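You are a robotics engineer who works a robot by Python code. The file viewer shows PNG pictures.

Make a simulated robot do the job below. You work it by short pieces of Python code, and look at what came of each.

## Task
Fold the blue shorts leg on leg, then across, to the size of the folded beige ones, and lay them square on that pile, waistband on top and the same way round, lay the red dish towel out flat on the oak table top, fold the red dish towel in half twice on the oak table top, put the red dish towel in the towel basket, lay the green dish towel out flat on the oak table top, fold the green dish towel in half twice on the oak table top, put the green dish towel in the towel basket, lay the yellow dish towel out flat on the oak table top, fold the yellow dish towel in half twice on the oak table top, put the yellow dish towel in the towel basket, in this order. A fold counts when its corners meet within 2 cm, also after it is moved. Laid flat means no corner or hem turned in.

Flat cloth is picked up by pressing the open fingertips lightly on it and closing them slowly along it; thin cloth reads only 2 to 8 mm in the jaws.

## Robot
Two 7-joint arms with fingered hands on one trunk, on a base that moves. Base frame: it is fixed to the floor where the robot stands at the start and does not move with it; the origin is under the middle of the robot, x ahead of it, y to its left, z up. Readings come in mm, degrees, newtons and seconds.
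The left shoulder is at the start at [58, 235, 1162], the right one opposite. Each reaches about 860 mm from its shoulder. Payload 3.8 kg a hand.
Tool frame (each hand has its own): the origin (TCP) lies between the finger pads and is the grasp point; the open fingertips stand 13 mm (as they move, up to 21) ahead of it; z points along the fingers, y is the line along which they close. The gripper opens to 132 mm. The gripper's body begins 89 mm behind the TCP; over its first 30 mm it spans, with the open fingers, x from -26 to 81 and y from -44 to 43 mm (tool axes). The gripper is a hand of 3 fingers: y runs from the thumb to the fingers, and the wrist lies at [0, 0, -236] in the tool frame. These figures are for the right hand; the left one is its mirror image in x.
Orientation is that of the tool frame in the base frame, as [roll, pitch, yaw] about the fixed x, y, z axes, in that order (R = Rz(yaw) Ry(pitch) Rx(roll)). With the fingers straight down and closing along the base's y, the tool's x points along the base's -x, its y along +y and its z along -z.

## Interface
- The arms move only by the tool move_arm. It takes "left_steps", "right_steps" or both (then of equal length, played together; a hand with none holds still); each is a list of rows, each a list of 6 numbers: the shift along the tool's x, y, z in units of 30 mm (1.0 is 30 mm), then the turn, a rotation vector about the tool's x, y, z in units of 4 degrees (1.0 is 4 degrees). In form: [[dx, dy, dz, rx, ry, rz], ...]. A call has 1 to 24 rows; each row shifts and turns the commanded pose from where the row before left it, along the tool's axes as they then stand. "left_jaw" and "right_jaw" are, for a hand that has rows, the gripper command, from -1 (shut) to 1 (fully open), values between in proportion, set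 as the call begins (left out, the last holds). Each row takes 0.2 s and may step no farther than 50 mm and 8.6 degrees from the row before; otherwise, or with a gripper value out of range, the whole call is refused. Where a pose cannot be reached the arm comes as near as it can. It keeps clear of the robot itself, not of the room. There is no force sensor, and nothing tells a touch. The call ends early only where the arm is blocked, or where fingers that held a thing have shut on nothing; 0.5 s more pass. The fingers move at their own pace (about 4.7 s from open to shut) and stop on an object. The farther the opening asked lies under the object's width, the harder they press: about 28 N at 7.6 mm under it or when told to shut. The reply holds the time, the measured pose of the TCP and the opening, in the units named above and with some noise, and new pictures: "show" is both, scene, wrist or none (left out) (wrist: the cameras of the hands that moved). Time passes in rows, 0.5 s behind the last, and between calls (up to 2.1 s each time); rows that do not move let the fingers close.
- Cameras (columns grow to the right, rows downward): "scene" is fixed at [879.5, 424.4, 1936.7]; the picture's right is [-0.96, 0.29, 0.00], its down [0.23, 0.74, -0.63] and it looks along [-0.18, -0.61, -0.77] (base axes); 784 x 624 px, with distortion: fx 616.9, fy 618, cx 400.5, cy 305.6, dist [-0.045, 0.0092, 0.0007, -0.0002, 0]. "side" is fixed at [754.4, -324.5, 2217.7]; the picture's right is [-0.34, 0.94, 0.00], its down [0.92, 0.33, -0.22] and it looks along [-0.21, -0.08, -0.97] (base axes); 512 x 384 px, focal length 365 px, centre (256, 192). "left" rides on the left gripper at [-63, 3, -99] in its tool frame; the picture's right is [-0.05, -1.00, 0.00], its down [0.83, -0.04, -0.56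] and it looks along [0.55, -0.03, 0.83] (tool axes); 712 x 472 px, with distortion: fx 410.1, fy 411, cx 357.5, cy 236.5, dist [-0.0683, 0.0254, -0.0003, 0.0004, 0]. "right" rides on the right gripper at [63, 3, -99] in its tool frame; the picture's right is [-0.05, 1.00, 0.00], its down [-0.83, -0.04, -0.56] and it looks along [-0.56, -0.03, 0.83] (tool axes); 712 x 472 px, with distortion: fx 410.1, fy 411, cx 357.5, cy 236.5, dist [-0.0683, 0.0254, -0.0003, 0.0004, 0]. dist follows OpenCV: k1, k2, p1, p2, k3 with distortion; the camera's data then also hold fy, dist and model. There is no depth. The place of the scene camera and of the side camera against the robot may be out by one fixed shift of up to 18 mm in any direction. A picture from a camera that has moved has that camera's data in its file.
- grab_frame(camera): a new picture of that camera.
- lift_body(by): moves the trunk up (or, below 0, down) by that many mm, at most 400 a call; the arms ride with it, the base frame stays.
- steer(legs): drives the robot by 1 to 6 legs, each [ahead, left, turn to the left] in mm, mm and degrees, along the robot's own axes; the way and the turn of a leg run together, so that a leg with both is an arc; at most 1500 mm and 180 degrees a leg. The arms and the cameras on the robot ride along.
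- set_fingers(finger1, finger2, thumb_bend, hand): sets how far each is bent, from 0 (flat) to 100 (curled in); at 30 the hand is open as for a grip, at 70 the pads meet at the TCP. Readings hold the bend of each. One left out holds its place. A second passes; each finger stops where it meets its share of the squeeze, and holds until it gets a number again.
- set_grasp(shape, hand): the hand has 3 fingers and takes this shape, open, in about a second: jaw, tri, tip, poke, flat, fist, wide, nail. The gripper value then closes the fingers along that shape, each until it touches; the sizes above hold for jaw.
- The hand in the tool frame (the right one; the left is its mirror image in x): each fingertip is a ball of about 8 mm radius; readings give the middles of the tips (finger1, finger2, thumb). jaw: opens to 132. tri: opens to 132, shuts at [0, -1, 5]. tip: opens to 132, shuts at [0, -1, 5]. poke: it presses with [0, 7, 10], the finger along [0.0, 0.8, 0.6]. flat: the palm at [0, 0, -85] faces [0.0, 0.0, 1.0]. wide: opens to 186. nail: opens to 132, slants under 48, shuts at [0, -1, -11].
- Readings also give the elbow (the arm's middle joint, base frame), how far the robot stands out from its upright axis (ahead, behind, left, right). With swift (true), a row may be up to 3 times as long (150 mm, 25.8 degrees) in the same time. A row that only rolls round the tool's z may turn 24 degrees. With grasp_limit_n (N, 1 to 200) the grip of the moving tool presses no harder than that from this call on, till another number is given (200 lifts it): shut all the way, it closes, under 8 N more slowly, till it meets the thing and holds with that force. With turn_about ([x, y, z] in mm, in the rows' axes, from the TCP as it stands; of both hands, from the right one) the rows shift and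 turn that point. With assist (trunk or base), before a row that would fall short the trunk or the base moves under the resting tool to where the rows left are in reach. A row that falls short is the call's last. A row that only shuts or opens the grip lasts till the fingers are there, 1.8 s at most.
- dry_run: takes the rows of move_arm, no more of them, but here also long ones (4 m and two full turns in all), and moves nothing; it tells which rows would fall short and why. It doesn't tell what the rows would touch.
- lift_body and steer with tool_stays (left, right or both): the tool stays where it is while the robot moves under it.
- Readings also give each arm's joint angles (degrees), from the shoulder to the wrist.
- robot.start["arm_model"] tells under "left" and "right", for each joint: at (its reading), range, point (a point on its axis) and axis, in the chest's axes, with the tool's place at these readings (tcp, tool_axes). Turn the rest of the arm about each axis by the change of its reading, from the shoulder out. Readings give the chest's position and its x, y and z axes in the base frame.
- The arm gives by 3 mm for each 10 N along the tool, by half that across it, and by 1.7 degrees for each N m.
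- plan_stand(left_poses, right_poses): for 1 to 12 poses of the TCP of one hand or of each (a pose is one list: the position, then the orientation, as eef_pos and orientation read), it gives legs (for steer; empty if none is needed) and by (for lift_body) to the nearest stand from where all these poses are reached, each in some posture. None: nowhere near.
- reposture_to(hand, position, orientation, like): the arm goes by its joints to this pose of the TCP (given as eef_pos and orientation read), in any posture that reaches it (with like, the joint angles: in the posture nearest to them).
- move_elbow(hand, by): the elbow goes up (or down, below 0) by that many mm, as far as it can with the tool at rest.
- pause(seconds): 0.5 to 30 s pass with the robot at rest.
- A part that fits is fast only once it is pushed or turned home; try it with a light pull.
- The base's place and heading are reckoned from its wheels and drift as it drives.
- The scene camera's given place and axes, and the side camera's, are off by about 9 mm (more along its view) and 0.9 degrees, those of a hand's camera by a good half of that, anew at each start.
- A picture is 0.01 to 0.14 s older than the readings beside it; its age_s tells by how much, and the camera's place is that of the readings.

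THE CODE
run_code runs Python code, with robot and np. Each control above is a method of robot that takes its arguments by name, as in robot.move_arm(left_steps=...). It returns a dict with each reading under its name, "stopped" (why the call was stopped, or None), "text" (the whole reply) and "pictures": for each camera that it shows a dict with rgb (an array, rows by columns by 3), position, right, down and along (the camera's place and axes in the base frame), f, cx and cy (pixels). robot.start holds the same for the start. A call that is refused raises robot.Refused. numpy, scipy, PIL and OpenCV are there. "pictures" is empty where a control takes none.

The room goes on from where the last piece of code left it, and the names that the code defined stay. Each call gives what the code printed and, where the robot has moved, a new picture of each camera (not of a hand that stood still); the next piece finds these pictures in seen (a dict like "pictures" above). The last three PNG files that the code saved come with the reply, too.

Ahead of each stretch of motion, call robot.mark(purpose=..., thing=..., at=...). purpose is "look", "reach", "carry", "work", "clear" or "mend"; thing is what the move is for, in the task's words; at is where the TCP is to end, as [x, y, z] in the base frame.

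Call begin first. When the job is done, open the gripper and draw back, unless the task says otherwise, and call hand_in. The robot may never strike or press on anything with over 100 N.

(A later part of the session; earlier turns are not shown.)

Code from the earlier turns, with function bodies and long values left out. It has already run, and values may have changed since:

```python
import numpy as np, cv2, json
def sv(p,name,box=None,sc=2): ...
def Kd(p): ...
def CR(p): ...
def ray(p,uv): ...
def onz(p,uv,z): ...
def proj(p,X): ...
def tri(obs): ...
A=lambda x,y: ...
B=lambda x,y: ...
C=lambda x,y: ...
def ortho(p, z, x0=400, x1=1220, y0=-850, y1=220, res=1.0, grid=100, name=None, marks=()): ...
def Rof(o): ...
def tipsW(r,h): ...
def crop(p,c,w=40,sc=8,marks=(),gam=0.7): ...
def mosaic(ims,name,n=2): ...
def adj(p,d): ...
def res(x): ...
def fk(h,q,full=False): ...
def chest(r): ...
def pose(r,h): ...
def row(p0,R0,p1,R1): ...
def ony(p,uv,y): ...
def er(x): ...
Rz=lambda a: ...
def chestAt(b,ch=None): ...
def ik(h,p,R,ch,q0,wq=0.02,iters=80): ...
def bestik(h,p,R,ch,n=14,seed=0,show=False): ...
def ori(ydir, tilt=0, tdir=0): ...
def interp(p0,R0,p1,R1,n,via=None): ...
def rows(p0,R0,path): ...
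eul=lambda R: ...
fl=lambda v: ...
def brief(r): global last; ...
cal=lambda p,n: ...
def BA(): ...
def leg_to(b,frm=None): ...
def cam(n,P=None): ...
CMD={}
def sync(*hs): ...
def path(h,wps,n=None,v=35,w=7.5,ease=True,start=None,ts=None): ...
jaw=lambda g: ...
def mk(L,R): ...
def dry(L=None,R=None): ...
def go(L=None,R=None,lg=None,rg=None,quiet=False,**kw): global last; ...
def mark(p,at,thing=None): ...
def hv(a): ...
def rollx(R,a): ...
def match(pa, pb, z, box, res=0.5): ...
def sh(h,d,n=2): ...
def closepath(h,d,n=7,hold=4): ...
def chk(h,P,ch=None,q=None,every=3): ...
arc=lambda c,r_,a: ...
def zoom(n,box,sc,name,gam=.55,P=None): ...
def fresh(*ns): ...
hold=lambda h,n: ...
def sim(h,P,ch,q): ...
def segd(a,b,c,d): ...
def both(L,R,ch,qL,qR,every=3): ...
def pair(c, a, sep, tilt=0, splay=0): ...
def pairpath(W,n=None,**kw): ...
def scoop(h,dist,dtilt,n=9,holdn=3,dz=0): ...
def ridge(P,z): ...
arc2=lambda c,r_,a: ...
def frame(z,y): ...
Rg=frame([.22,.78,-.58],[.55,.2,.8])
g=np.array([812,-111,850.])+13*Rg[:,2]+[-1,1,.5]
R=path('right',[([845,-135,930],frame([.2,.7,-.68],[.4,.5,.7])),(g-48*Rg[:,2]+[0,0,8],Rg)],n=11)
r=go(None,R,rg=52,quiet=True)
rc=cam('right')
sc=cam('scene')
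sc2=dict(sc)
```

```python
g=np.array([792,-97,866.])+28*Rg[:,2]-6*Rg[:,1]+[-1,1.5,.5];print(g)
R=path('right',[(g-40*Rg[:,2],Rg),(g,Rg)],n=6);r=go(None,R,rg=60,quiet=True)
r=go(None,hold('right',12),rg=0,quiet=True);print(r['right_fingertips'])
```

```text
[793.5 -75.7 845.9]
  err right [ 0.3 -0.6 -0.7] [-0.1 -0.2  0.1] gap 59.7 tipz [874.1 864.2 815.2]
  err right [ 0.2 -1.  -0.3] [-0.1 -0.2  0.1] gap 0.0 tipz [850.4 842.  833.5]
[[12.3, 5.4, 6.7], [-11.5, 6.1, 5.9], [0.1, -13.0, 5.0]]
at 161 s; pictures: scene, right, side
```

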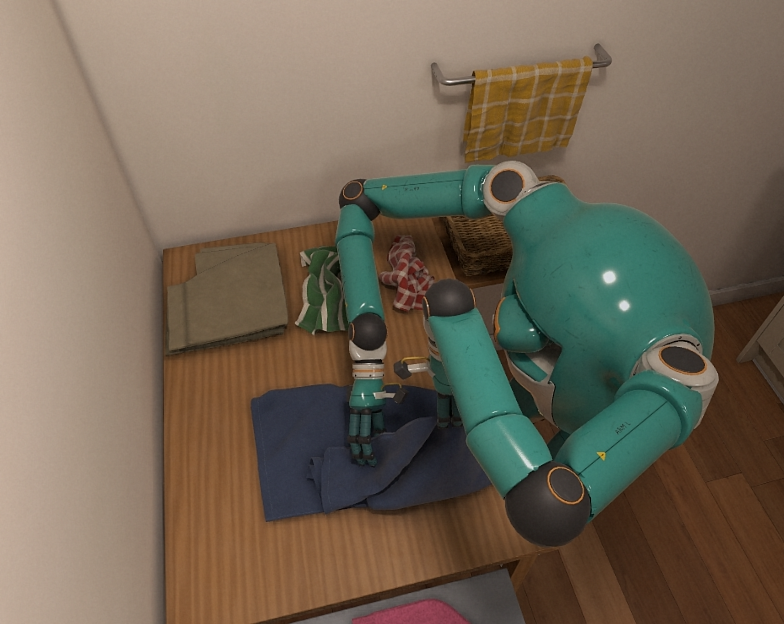

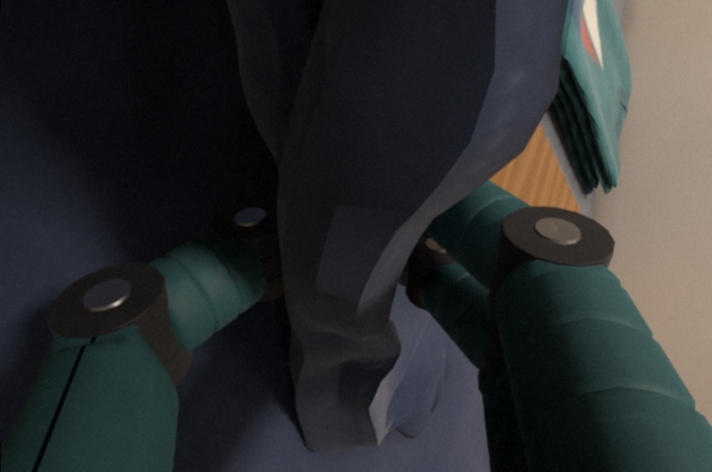

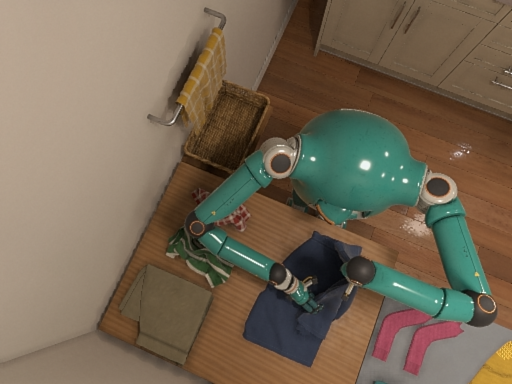

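```python
AXd=hv(-1);Nn=hv(-91);cL=np.array([660,14,806.]);cR=np.array([893,10,806.])
L=path('left',[(arc2(cL,229,82),ori(80,12,86))],n=12)
R=path('right',[(g+[20,5,60],frame([.2,.7,-.68],[.4,.5,.7])),([865,-45,1010],ori(82,28,80)),(arc2(cR,274,82),ori(86,24,80))],n=12)
if dry(L,R): mark('mend',R[-1][0]);r=go(L,R,quiet=True);print(r['right_fingertips'])
fresh();zoom('scene',(240,360,560,590),4,'a.png',.4);ortho(cam('side'),808,480,1100,-350,120,.5,50,'b.png');
```

```text
every row is in reach
  err left [ 2.7 -1.8  0.8] [-0.   0.1 -0. ] gap 0.0 tipz [1027.8 1028.7 1027. ]
  err right [-1.  -1.1 -0.6] [0.  0.1 0. ] gap 0.0 tipz [1073.2 1074.5 1066.9]
[[12.0, 5.3, 5.7], [-12.1, 5.4, 5.3], [0.1, -13.0, 5.0]]
at 164 s; pictures: scene, right, left, side, a.png, b.png
```

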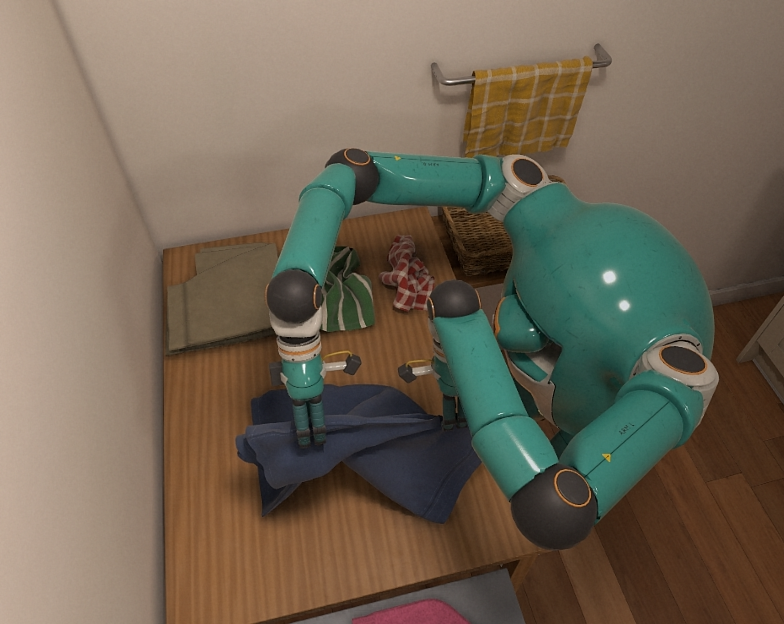

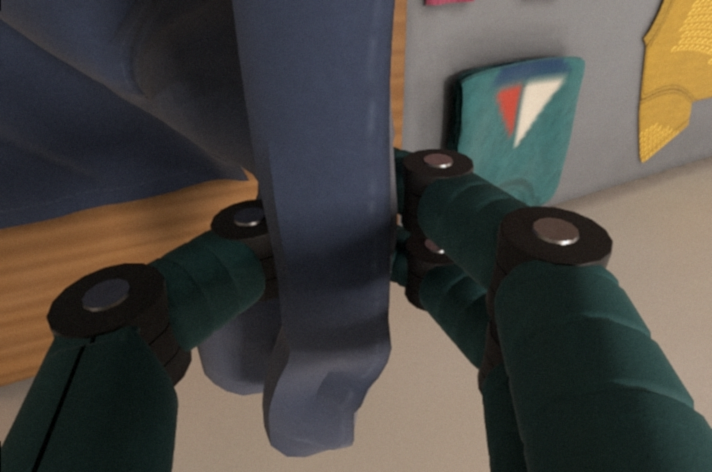

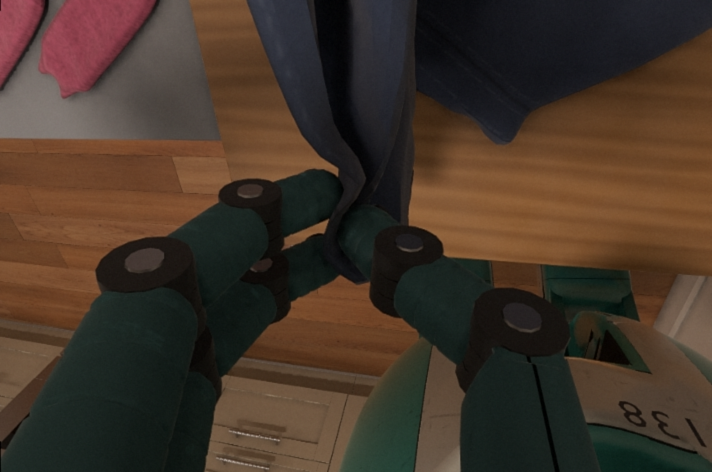

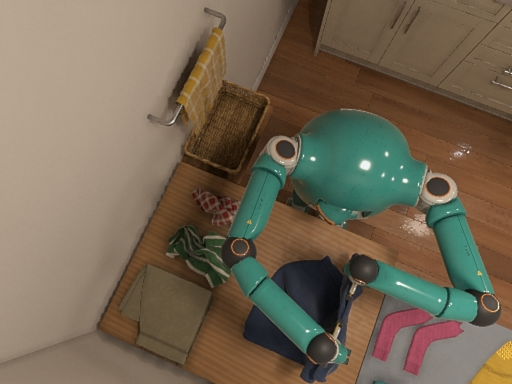

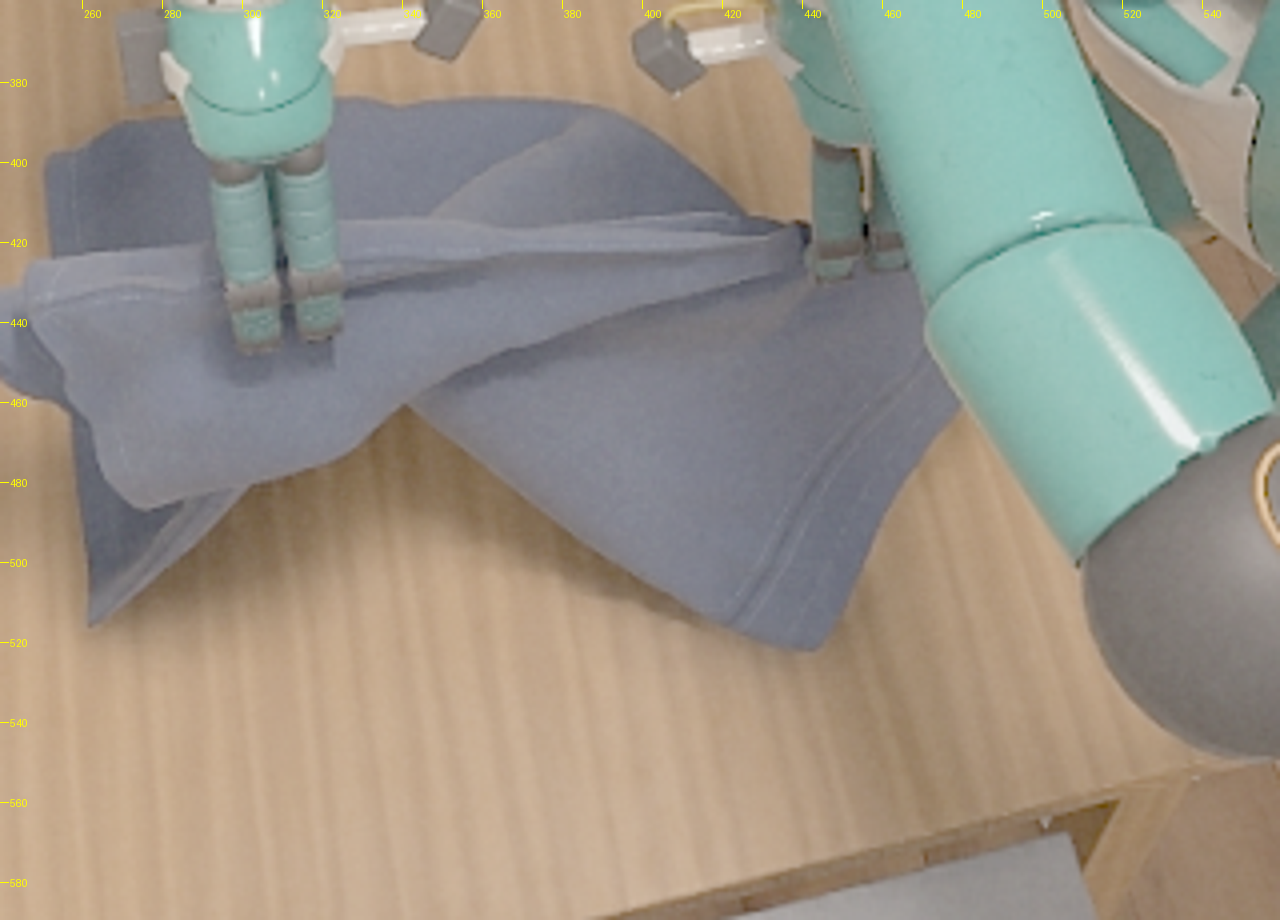

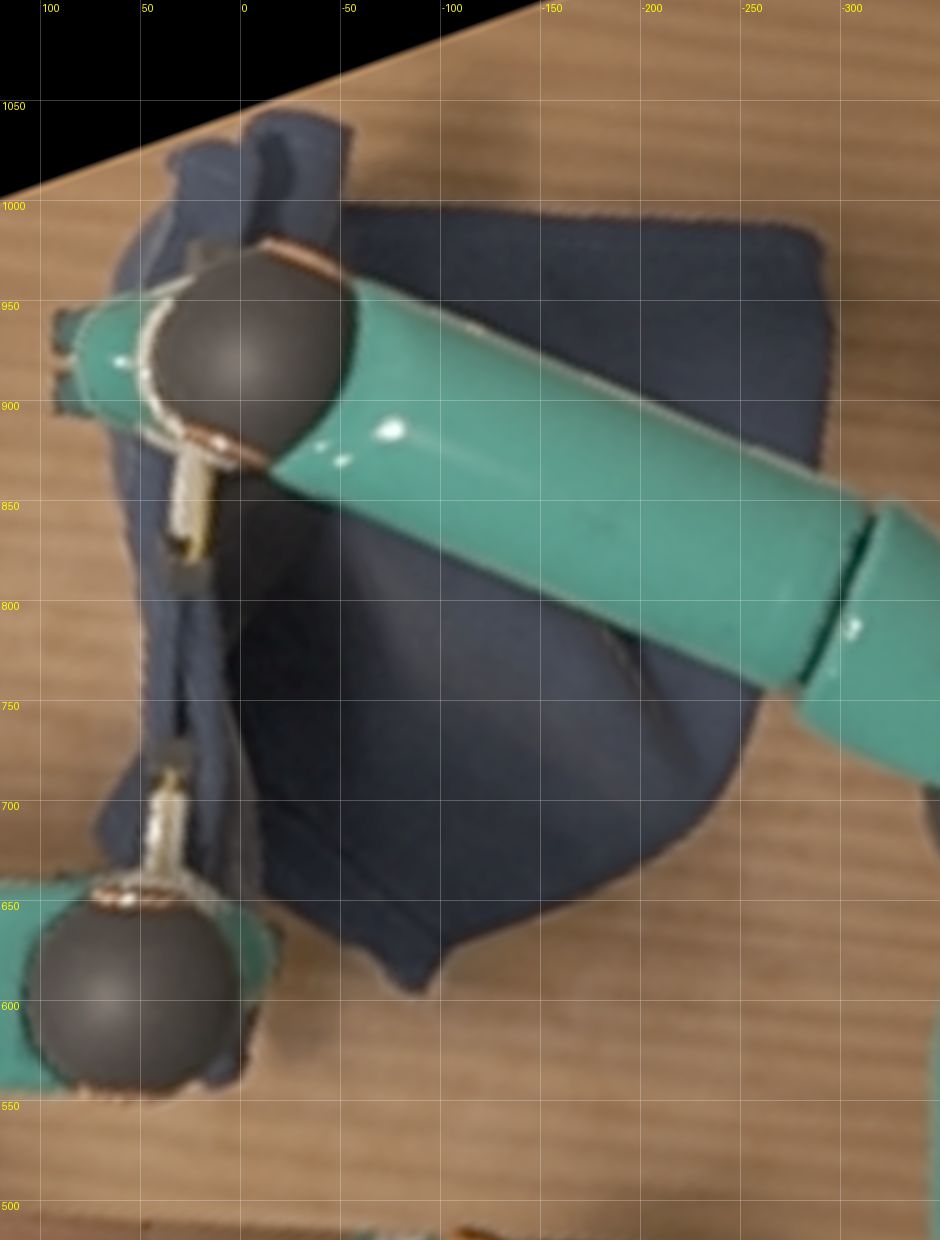

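```python
zoom('scene',(225,400,365,530),9,'a.png',.4);zoom('side',(290,330,370,384),14,'b.png',.4)
for z in(900,940,980,1020):
    X=onz(cam('scene'),(274,486),z);print(z,X,proj(cam('side'),X),proj(cam('right'),X+[3,-3,0]))
zoom('right',(0,0,420,472),2.5,'c.png',.35);
```

```text
900 [962.3 -43.5 900. ] [312.6 361.4] [240.9 187.7]
940 [959.1 -25.2 940. ] [320.2 365.4] [279.2 203. ]
980 [956.   -6.8 980. ] [328.4 369.7] [327. 222.]
1020 [ 952.9   11.6 1020. ] [337.1 374.3] [387.8 246.2]
at 164 s; pictures: a.png, b.png, c.png
```

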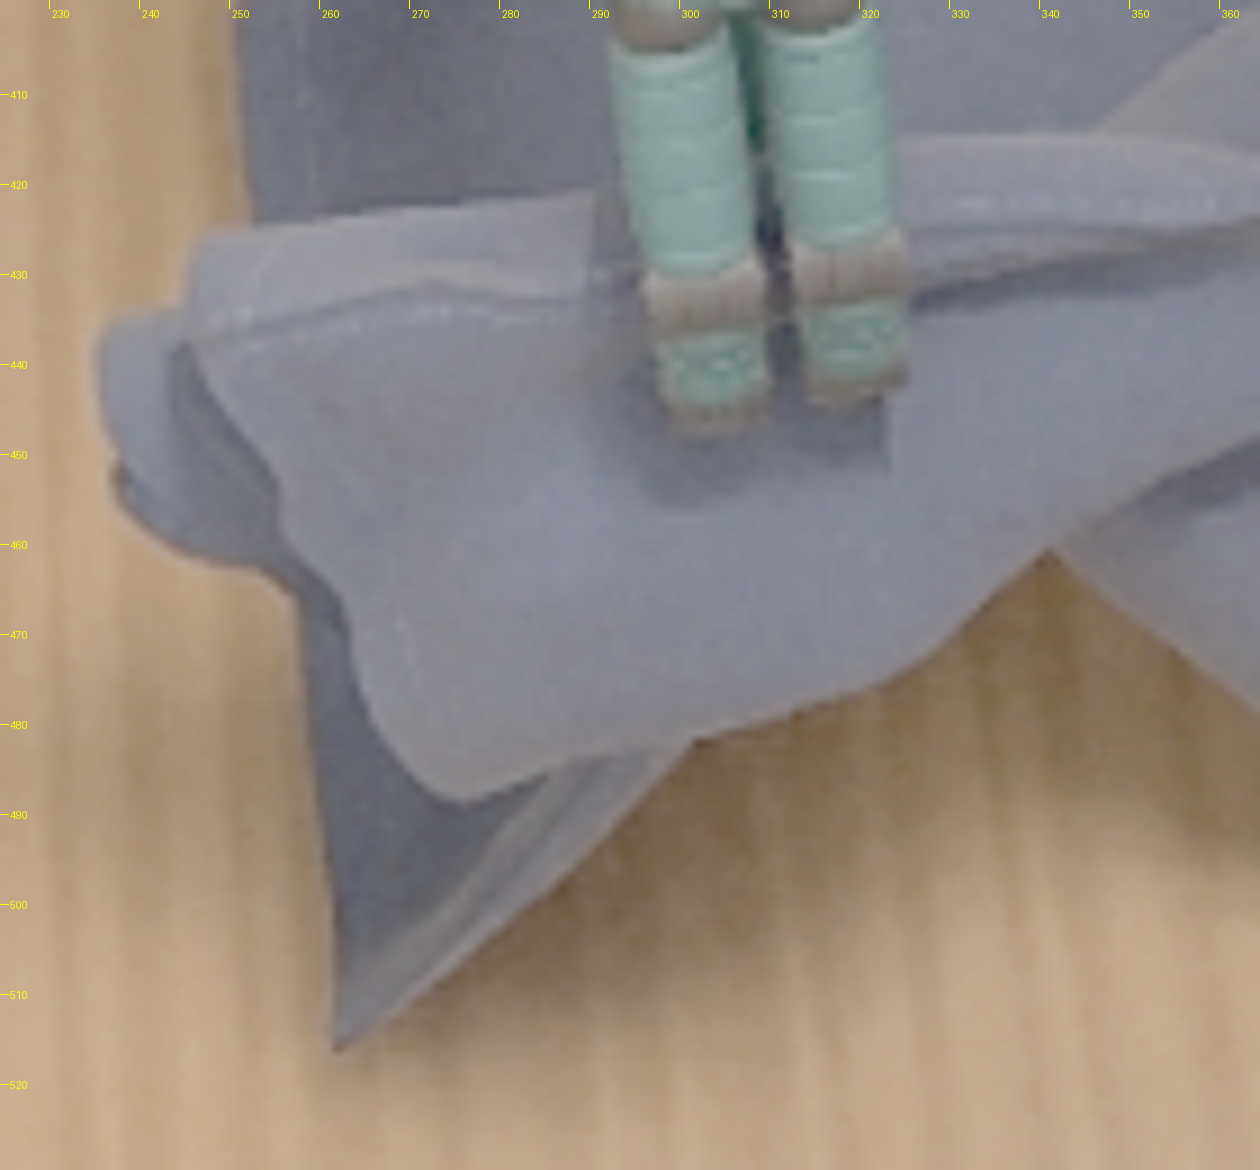

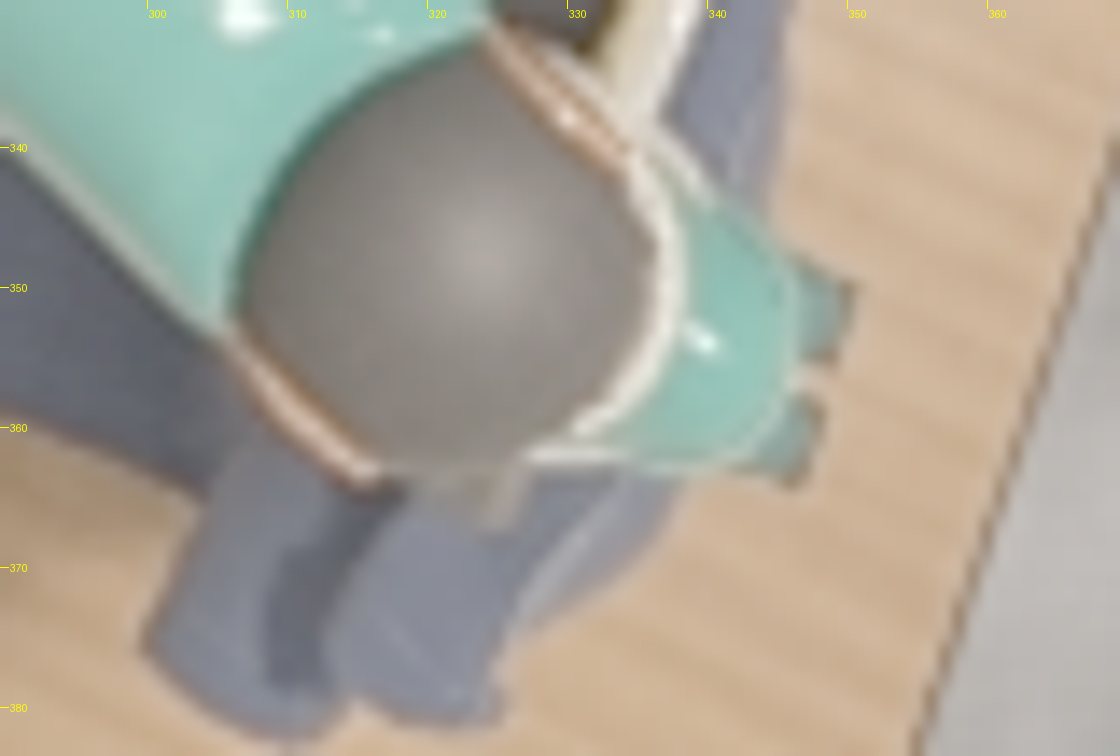

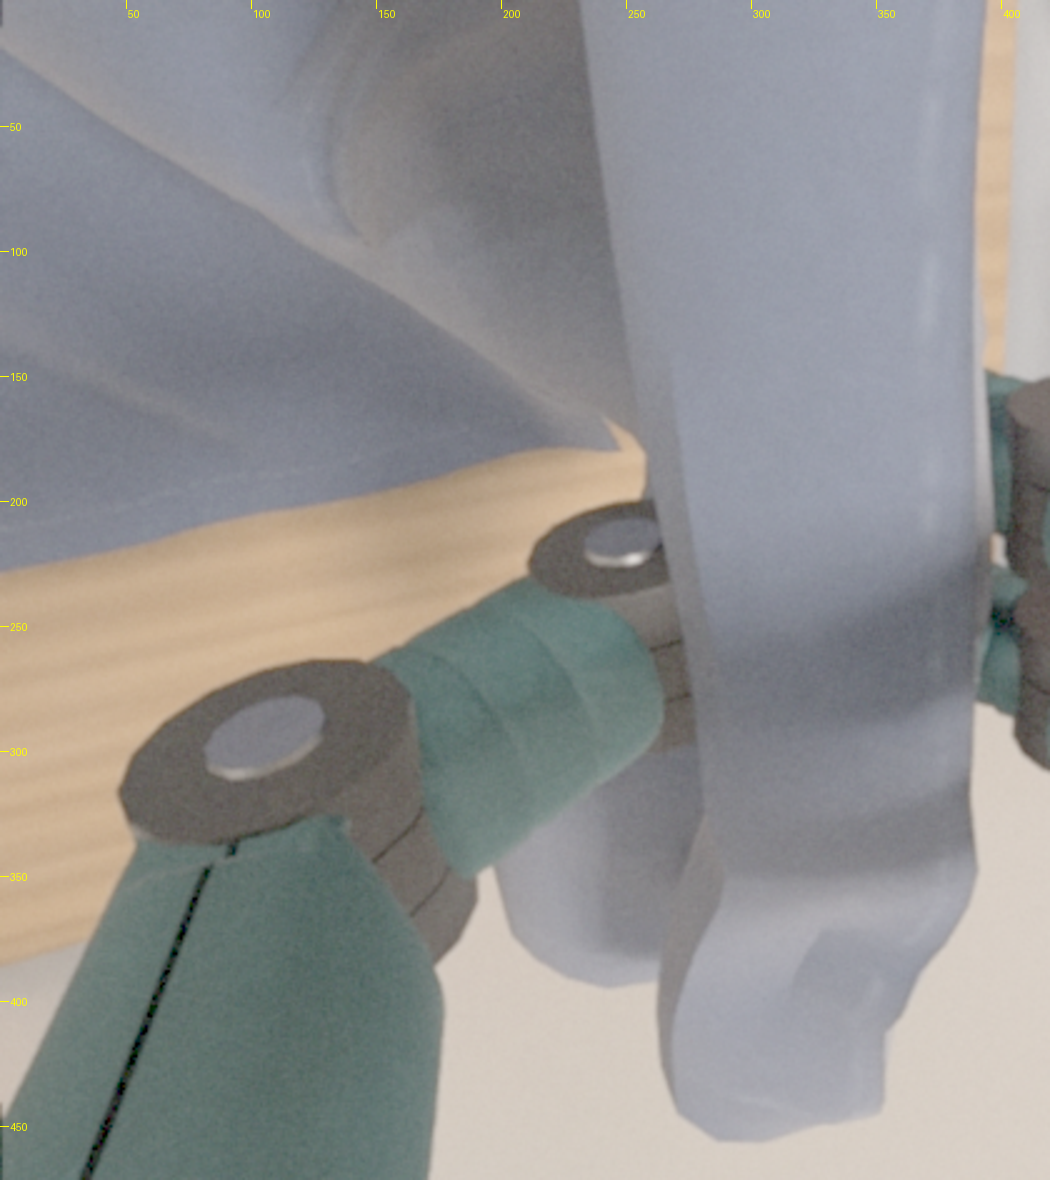

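```python
fresh('scene','side','left','right')
from PIL import Image
Image.fromarray(seen['scene']['rgb']).resize((1568,1248),Image.LANCZOS).save('a.png')
Image.fromarray(seen['side']['rgb']).resize((1536,1152),Image.LANCZOS).save('b.png')
Image.fromarray(np.hstack([seen['left']['rgb'],seen['right']['rgb']])).save('c.png')
print(last['text'])
```

```text
t: 163.5
left_eef_pos: [662.1, -19.7, 1033.6]
left_orientation: [168.1, -1.3, 170.1]
left_finger_gap: 0.0
left_shape: jaw
left_bend: [70.0, 71.0, 70.0]
left_fingertips: [[-12.0, 7.1, 7.1], [12.2, 4.7, 6.3], [-0.1, -8.5, 5.0]]
left_joint angles: [115.9, 50.3, -70.7, 124.0, -71.1, 100.9, -6.0]
left_elbow: [652.1, 229.9, 1260.9]
right_eef_pos: [891.3, -29.2, 1076.7]
right_orientation: [156.1, 2.3, 175.5]
right_finger_gap: 0.0
right_shape: jaw
right_bend: [71.0, 71.0, 69.0]
right_fingertips: [[12.0, 5.3, 5.7], [-12.1, 5.4, 5.3], [0.1, -13.0, 5.0]]
right_joint angles: [118.5, 38.9, -78.0, 73.0, 111.7, -71.9, -20.6]
right_elbow: [729.1, -381.9, 1257.9]
left joints allow a turn about the tool's z of: [170.0, -210.0]
right joints allow a turn about the tool's z of: [210.0, -150.0]
trunk travel left (down, up): [-444.0, 37.0]
robot x, y, heading: [336.7, -140.0, 5.6]
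stands out: [590.0, 280.0, 400.0, 340.0]
chest position: [351.5, -141.5, 1149.5]
chest axes: [[0.9554, 0.094, -0.2801], [-0.098, 0.9952, 0.0], [0.2787, 0.0274, 0.96]]
<lambda> (h, n)
at 164 s; pictures: a.png, b.png, c.png
```

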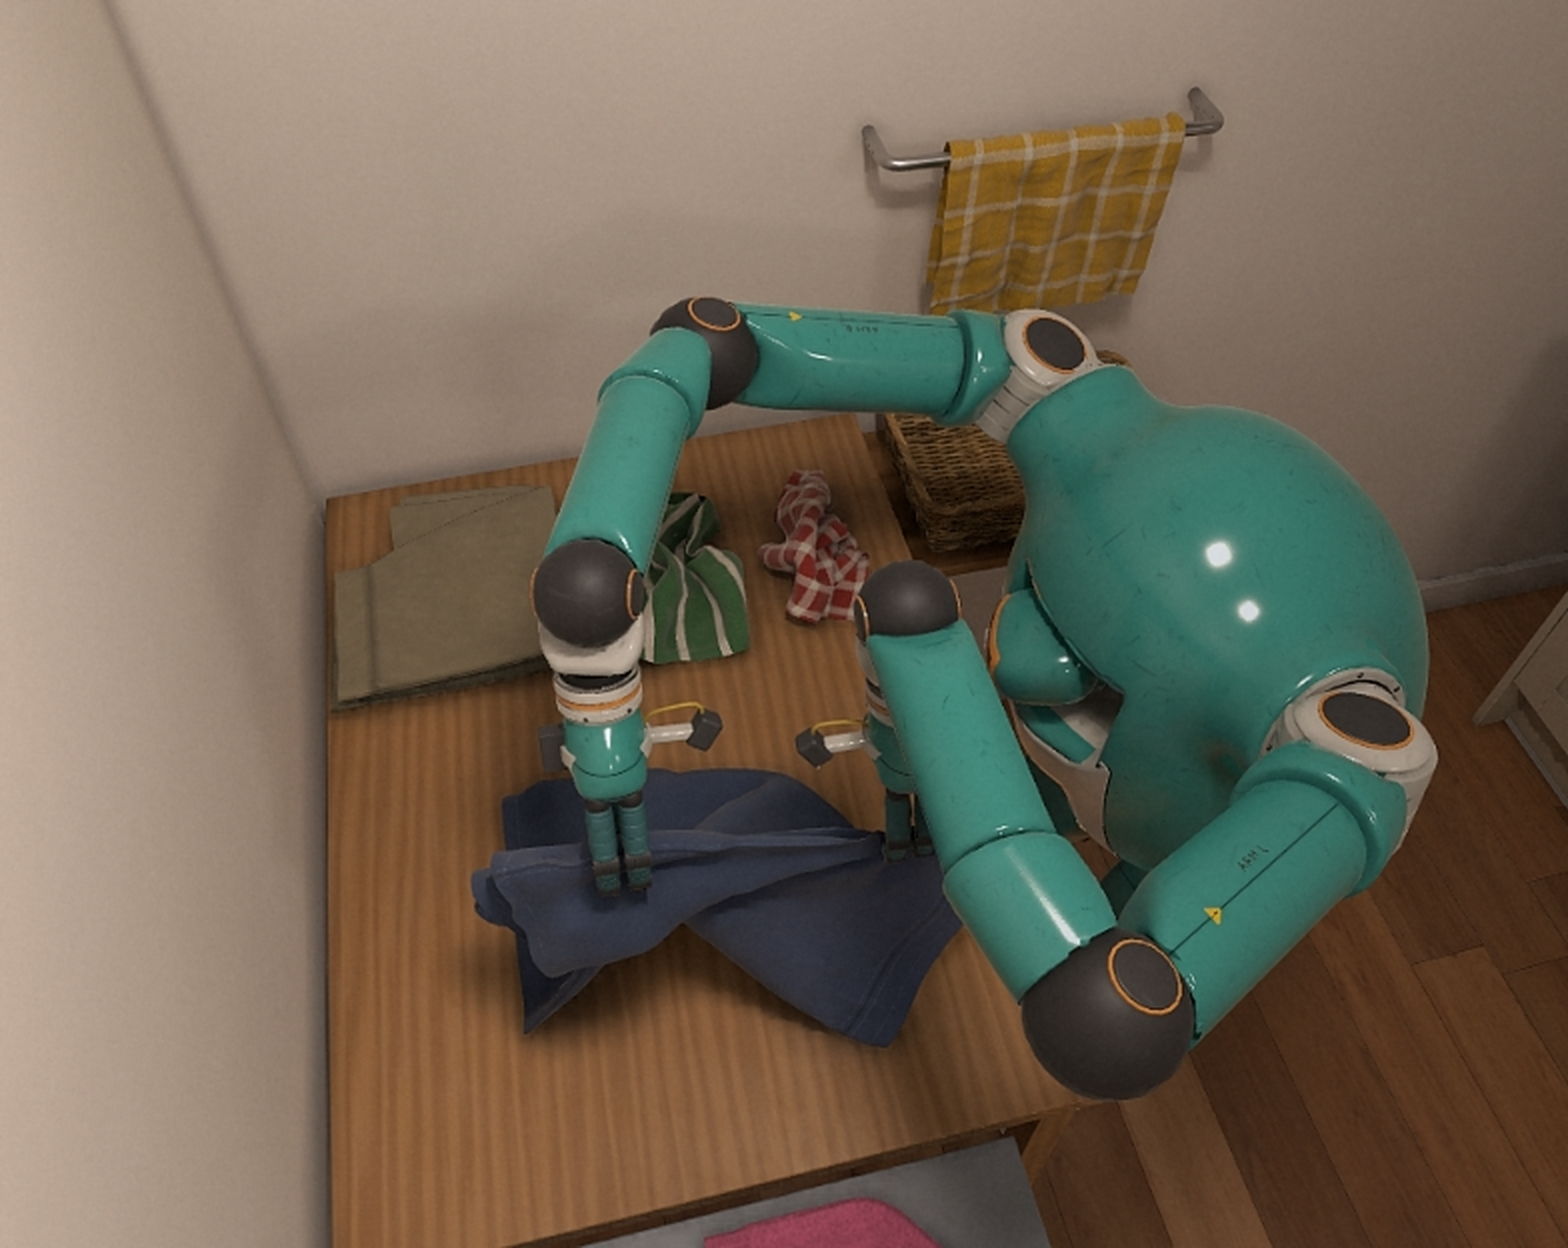

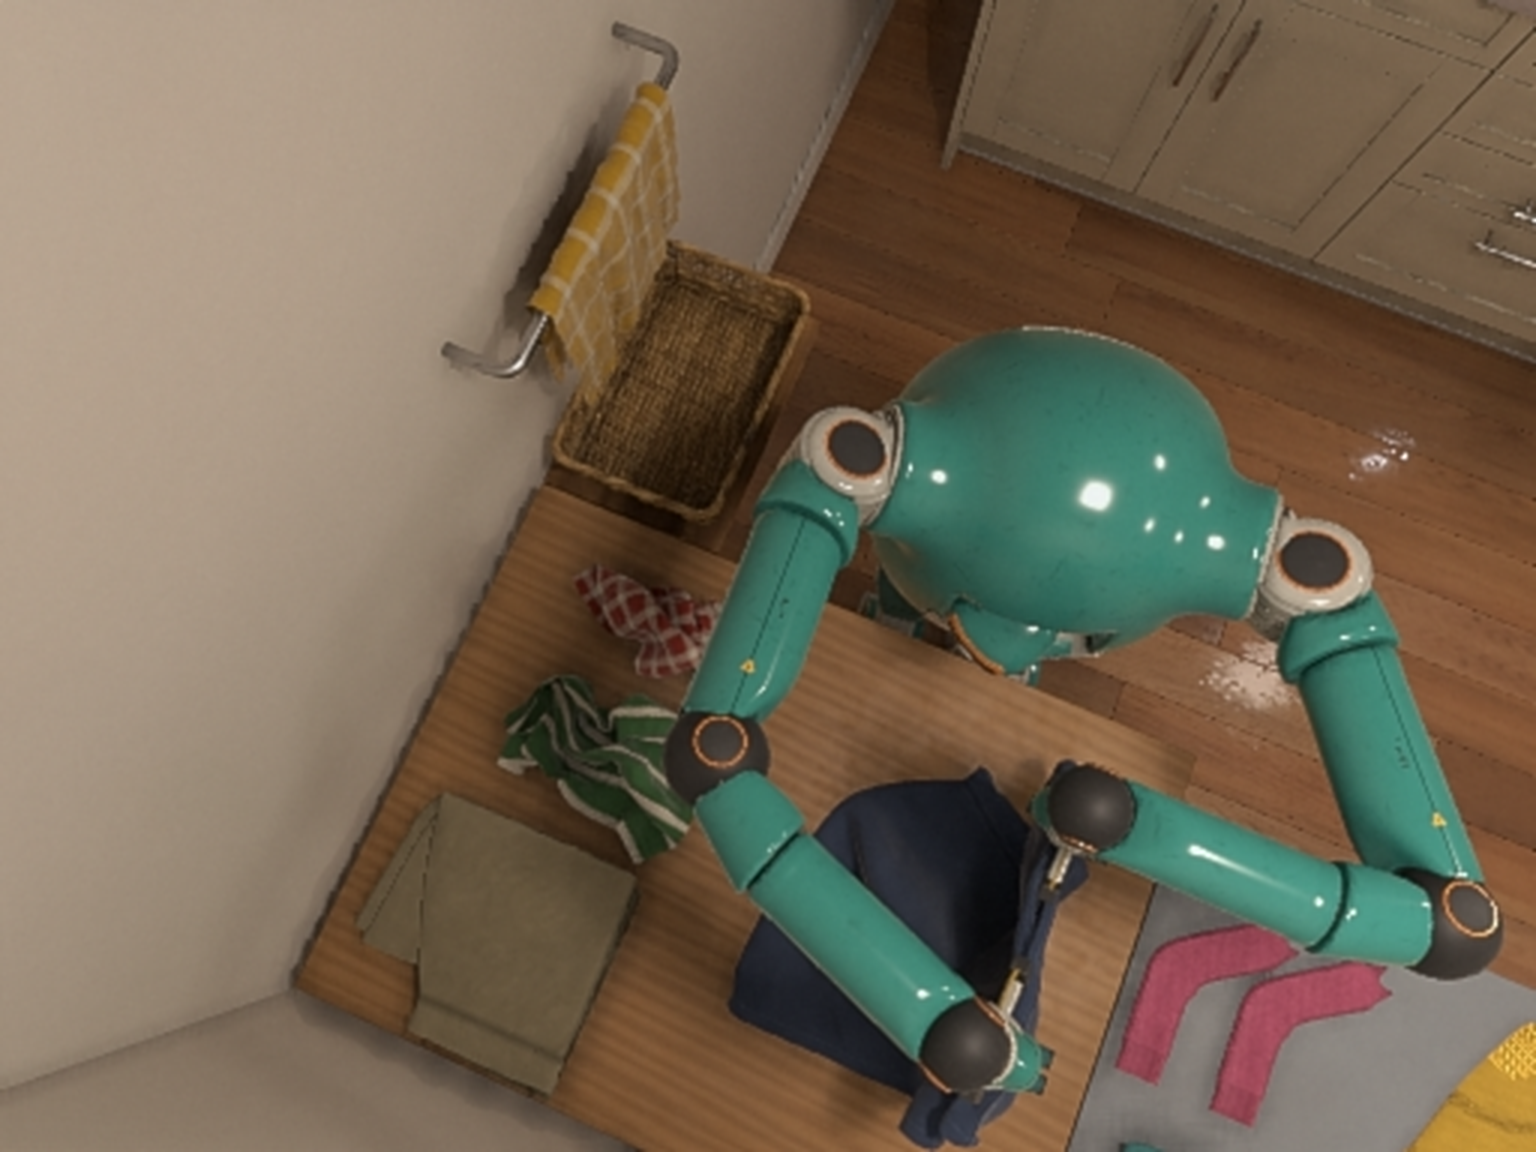

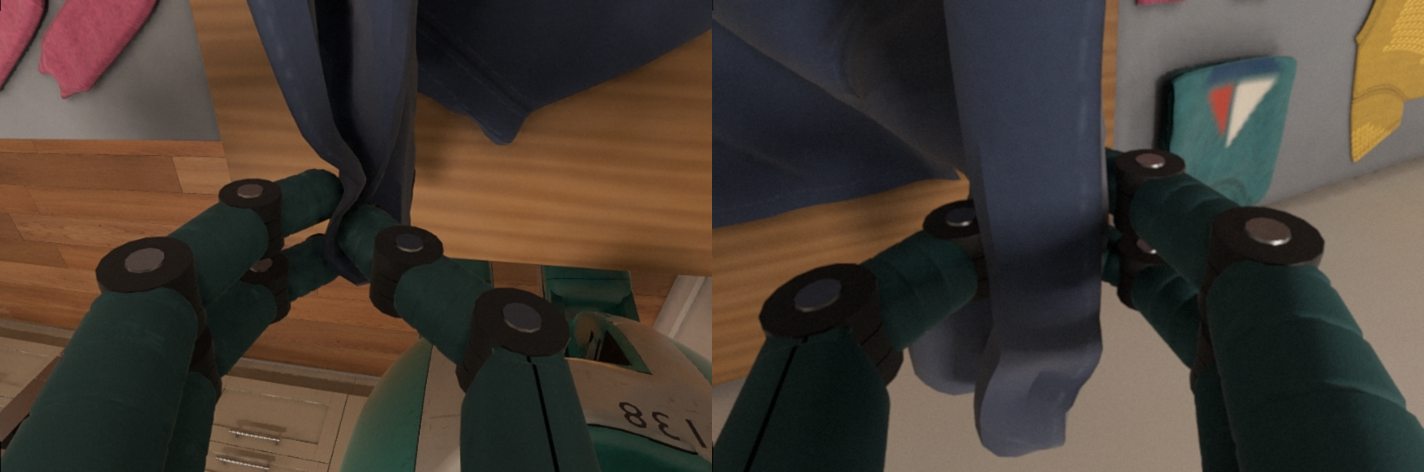

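```python
pL=np.array([662,0,950.]); pR=np.array([900,-5,965.])
mark('mend',pR)
L=path('left',[(pL,ori(80,10,86))],n=7); R=path('right',[(pR,ori(86,20,80))],n=7)
print(dry(L,R))
r=go(L,R)
fresh('scene','side','left','right')
zoom('scene',(200,340,520,560),4.5,'a.png')
zoom('side',(220,220,400,384),6,'b.png')
Image.fromarray(np.hstack([seen['left']['rgb'],seen['right']['rgb']])).save('c.png')
```

```text
every row is in reach
True
t 166.1 stopped None base [336.7, -140.0, 5.6] chest [351.8, -141.3, 1148.9] trunk [-444.0, 37.0]
  left [664.7, -1.3, 951.0] [169.6, -0.9, 170.2] gap 0.0 q [107.  52. -77. 129. -84.  94.  -6.] el [ 652.  254. 1212.]
  right [899.5, -5.4, 965.4] [159.7, 1.9, 175.7] gap 0.0 q [112.  31. -83.  68. 106. -66. -21.] el [ 739. -347. 1206.]
  err left [ 2.7 -1.3  1. ] [ 0.4 -0.2  0.1] gap 0.0 tipz [945.1 945.8 944.5]
  err right [-0.5 -0.4  0.4] [0.4 0.1 0.1] gap 0.0 tipz [961.5 962.7 956.2]
at 167 s; pictures: scene, right, left, side, a.png, b.png, c.png
```

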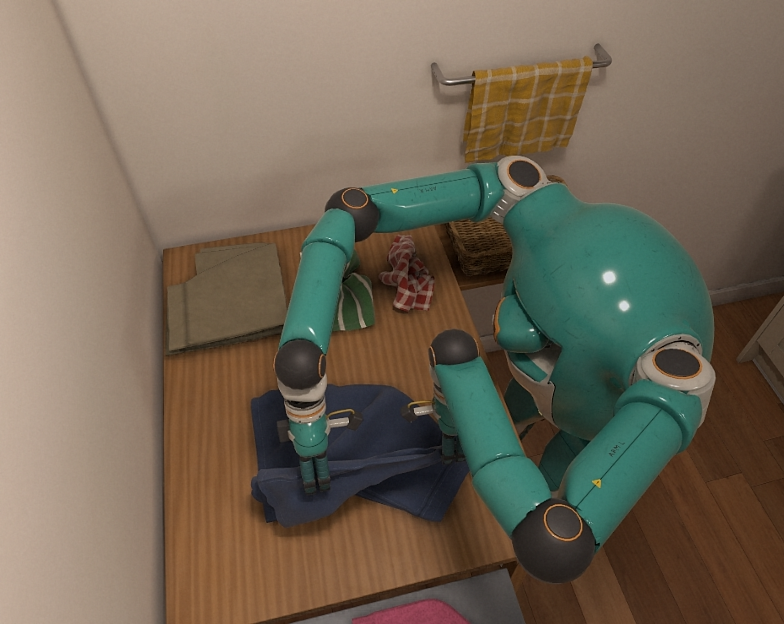

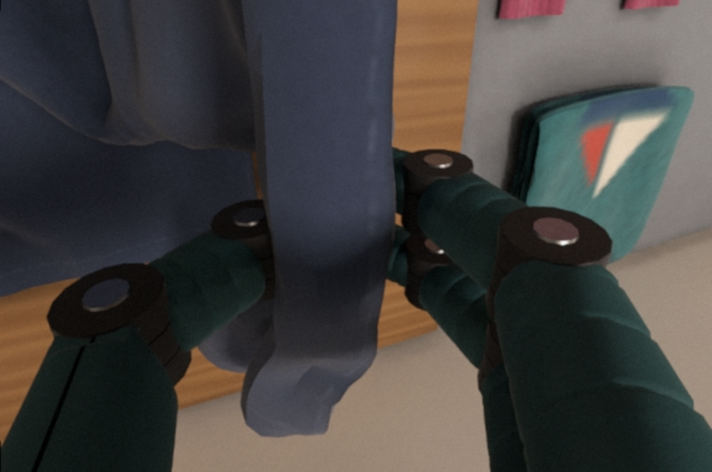

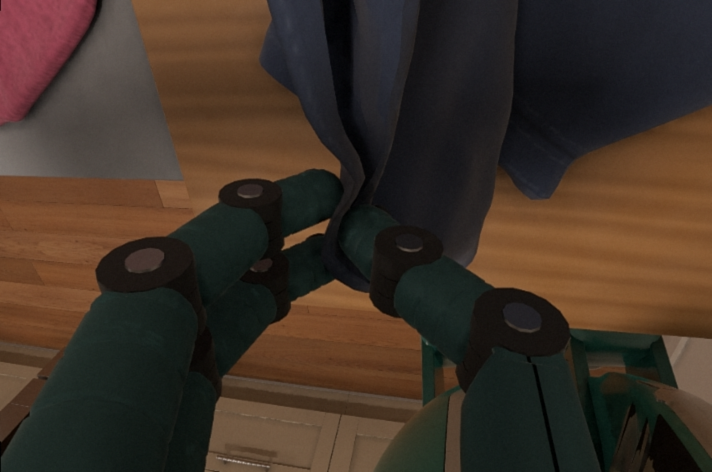

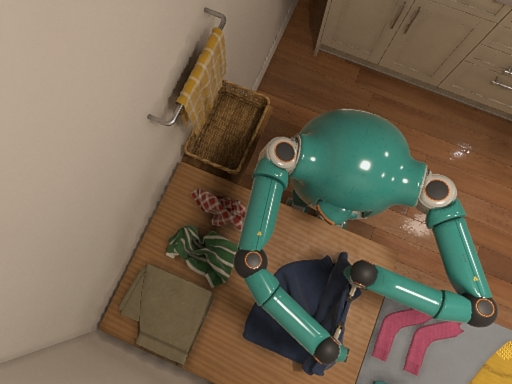

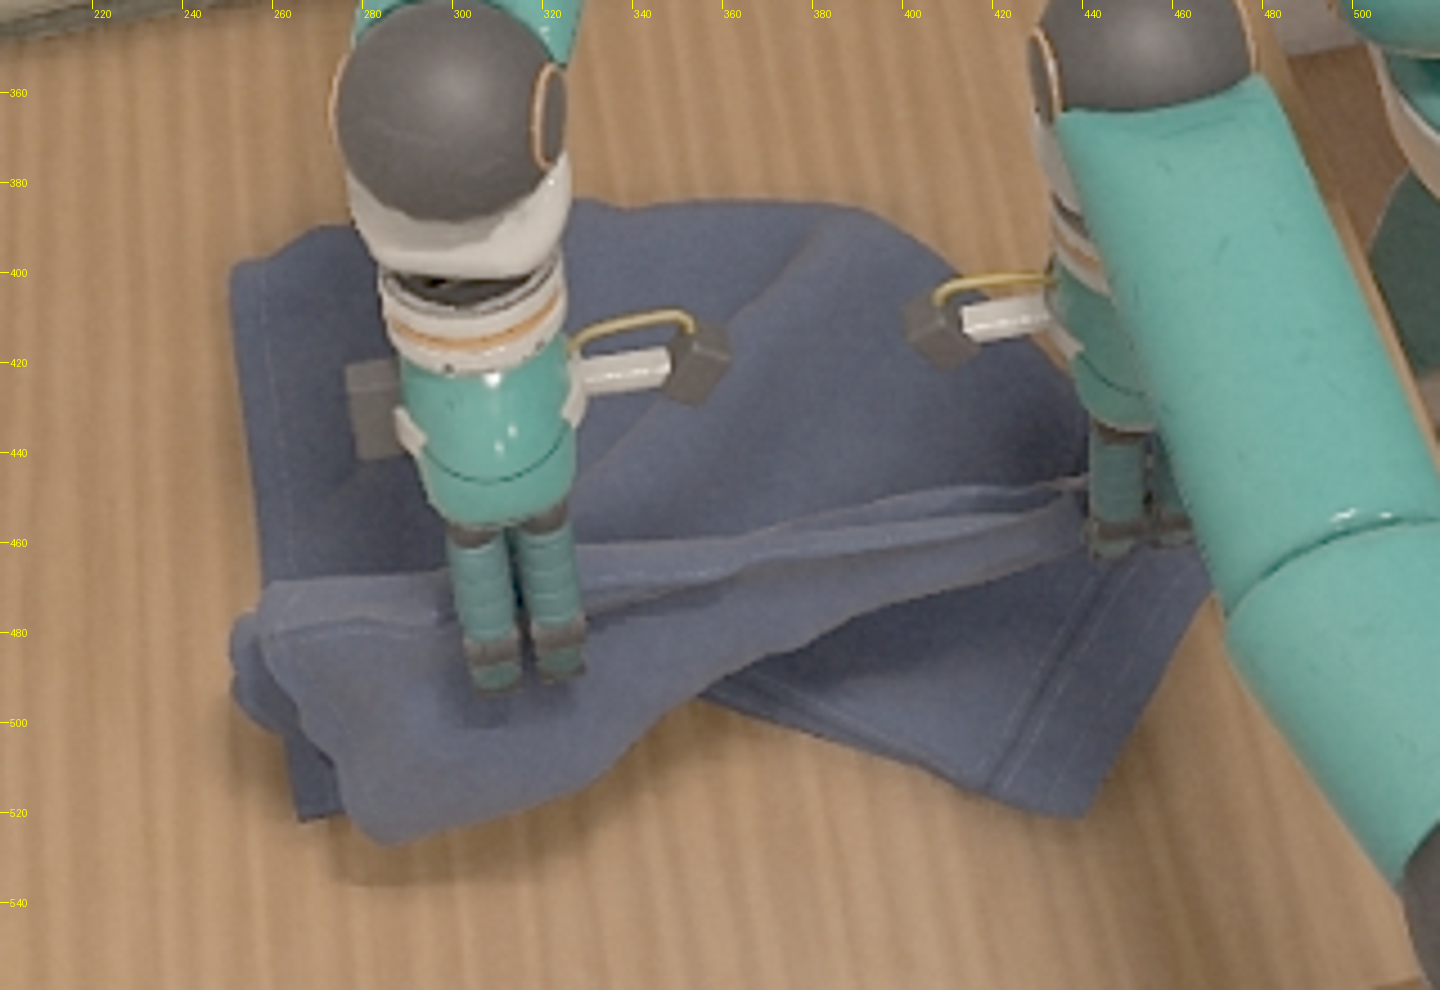

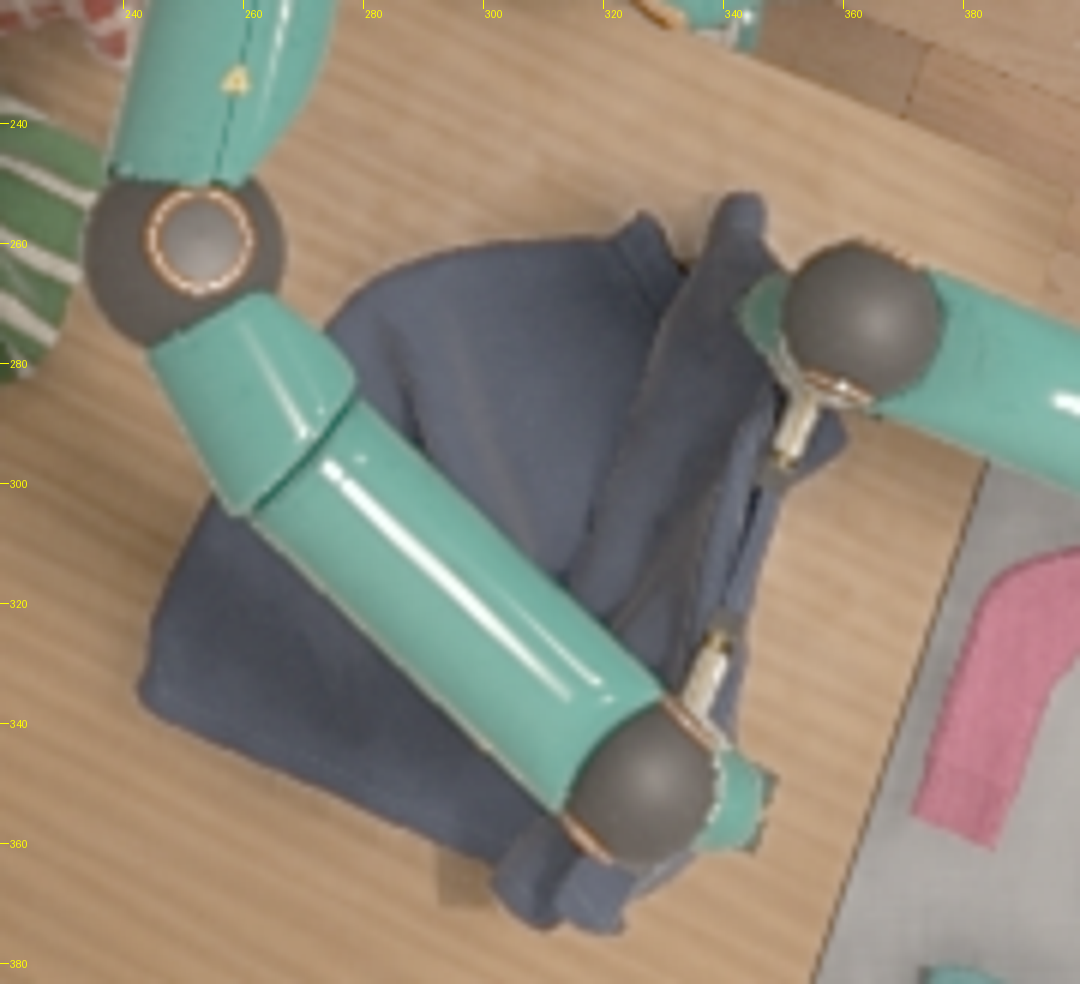

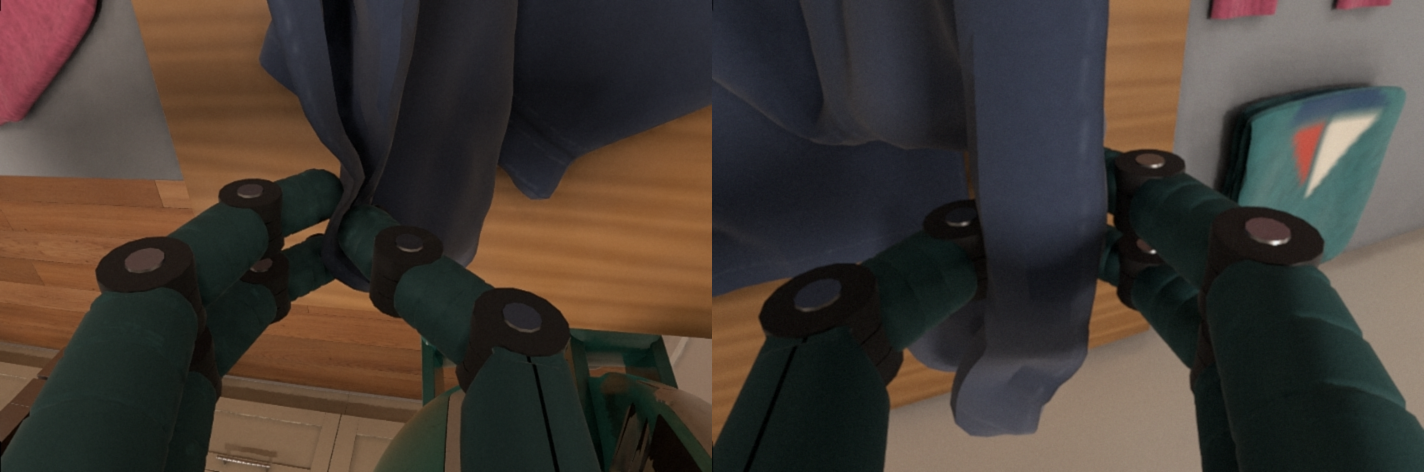

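```python
import cv2
def avg(name,n=6):
    fr=[]
    for i in range(n):
        fresh(name); fr.append(seen[name]['rgb'].astype(np.float32))
    return np.mean(fr,0)
def enh(img,box,sc,name,lo=0,hi=110,gam=0.8):
    x0,y0,x1,y1=box
    c=img[y0:y1,x0:x1]
    c=cv2.resize(c,None,fx=sc,fy=sc,interpolation=cv2.INTER_CUBIC)
    c=(np.clip((c-lo)/(hi-lo),0,1)**gam*255).astype(np.uint8)
    im=Image.fromarray(c)
    from PIL import ImageDraw
    d=ImageDraw.Draw(im)
    st=20 if sc>3 else 50
    for x in range((x0//st+1)*st,x1,st):
        d.line([((x-x0+.5)*sc,0),((x-x0+.5)*sc,10)],fill=(255,0,0)); d.text(((x-x0)*sc,10),str(x),fill=(255,0,0))
    for y in range((y0//st+1)*st,y1,st):
        d.line([(0,(y-y0+.5)*sc),(10,(y-y0+.5)*sc)],fill=(255,0,0)); d.text((12,(y-y0)*sc),str(y),fill=(255,0,0))
    im.save(name)
A=avg('scene',4); enh(A,(230,420,480,545),6,'a.png',10,110)
B=avg('right',3); enh(B,(0,0,500,472),2.5,'b.png',10,110)
C=avg('left',3); enh(C,(200,0,712,330),2.8,'c.png',5,90)
```

```text
at 167 s; pictures: a.png, b.png, c.png
```

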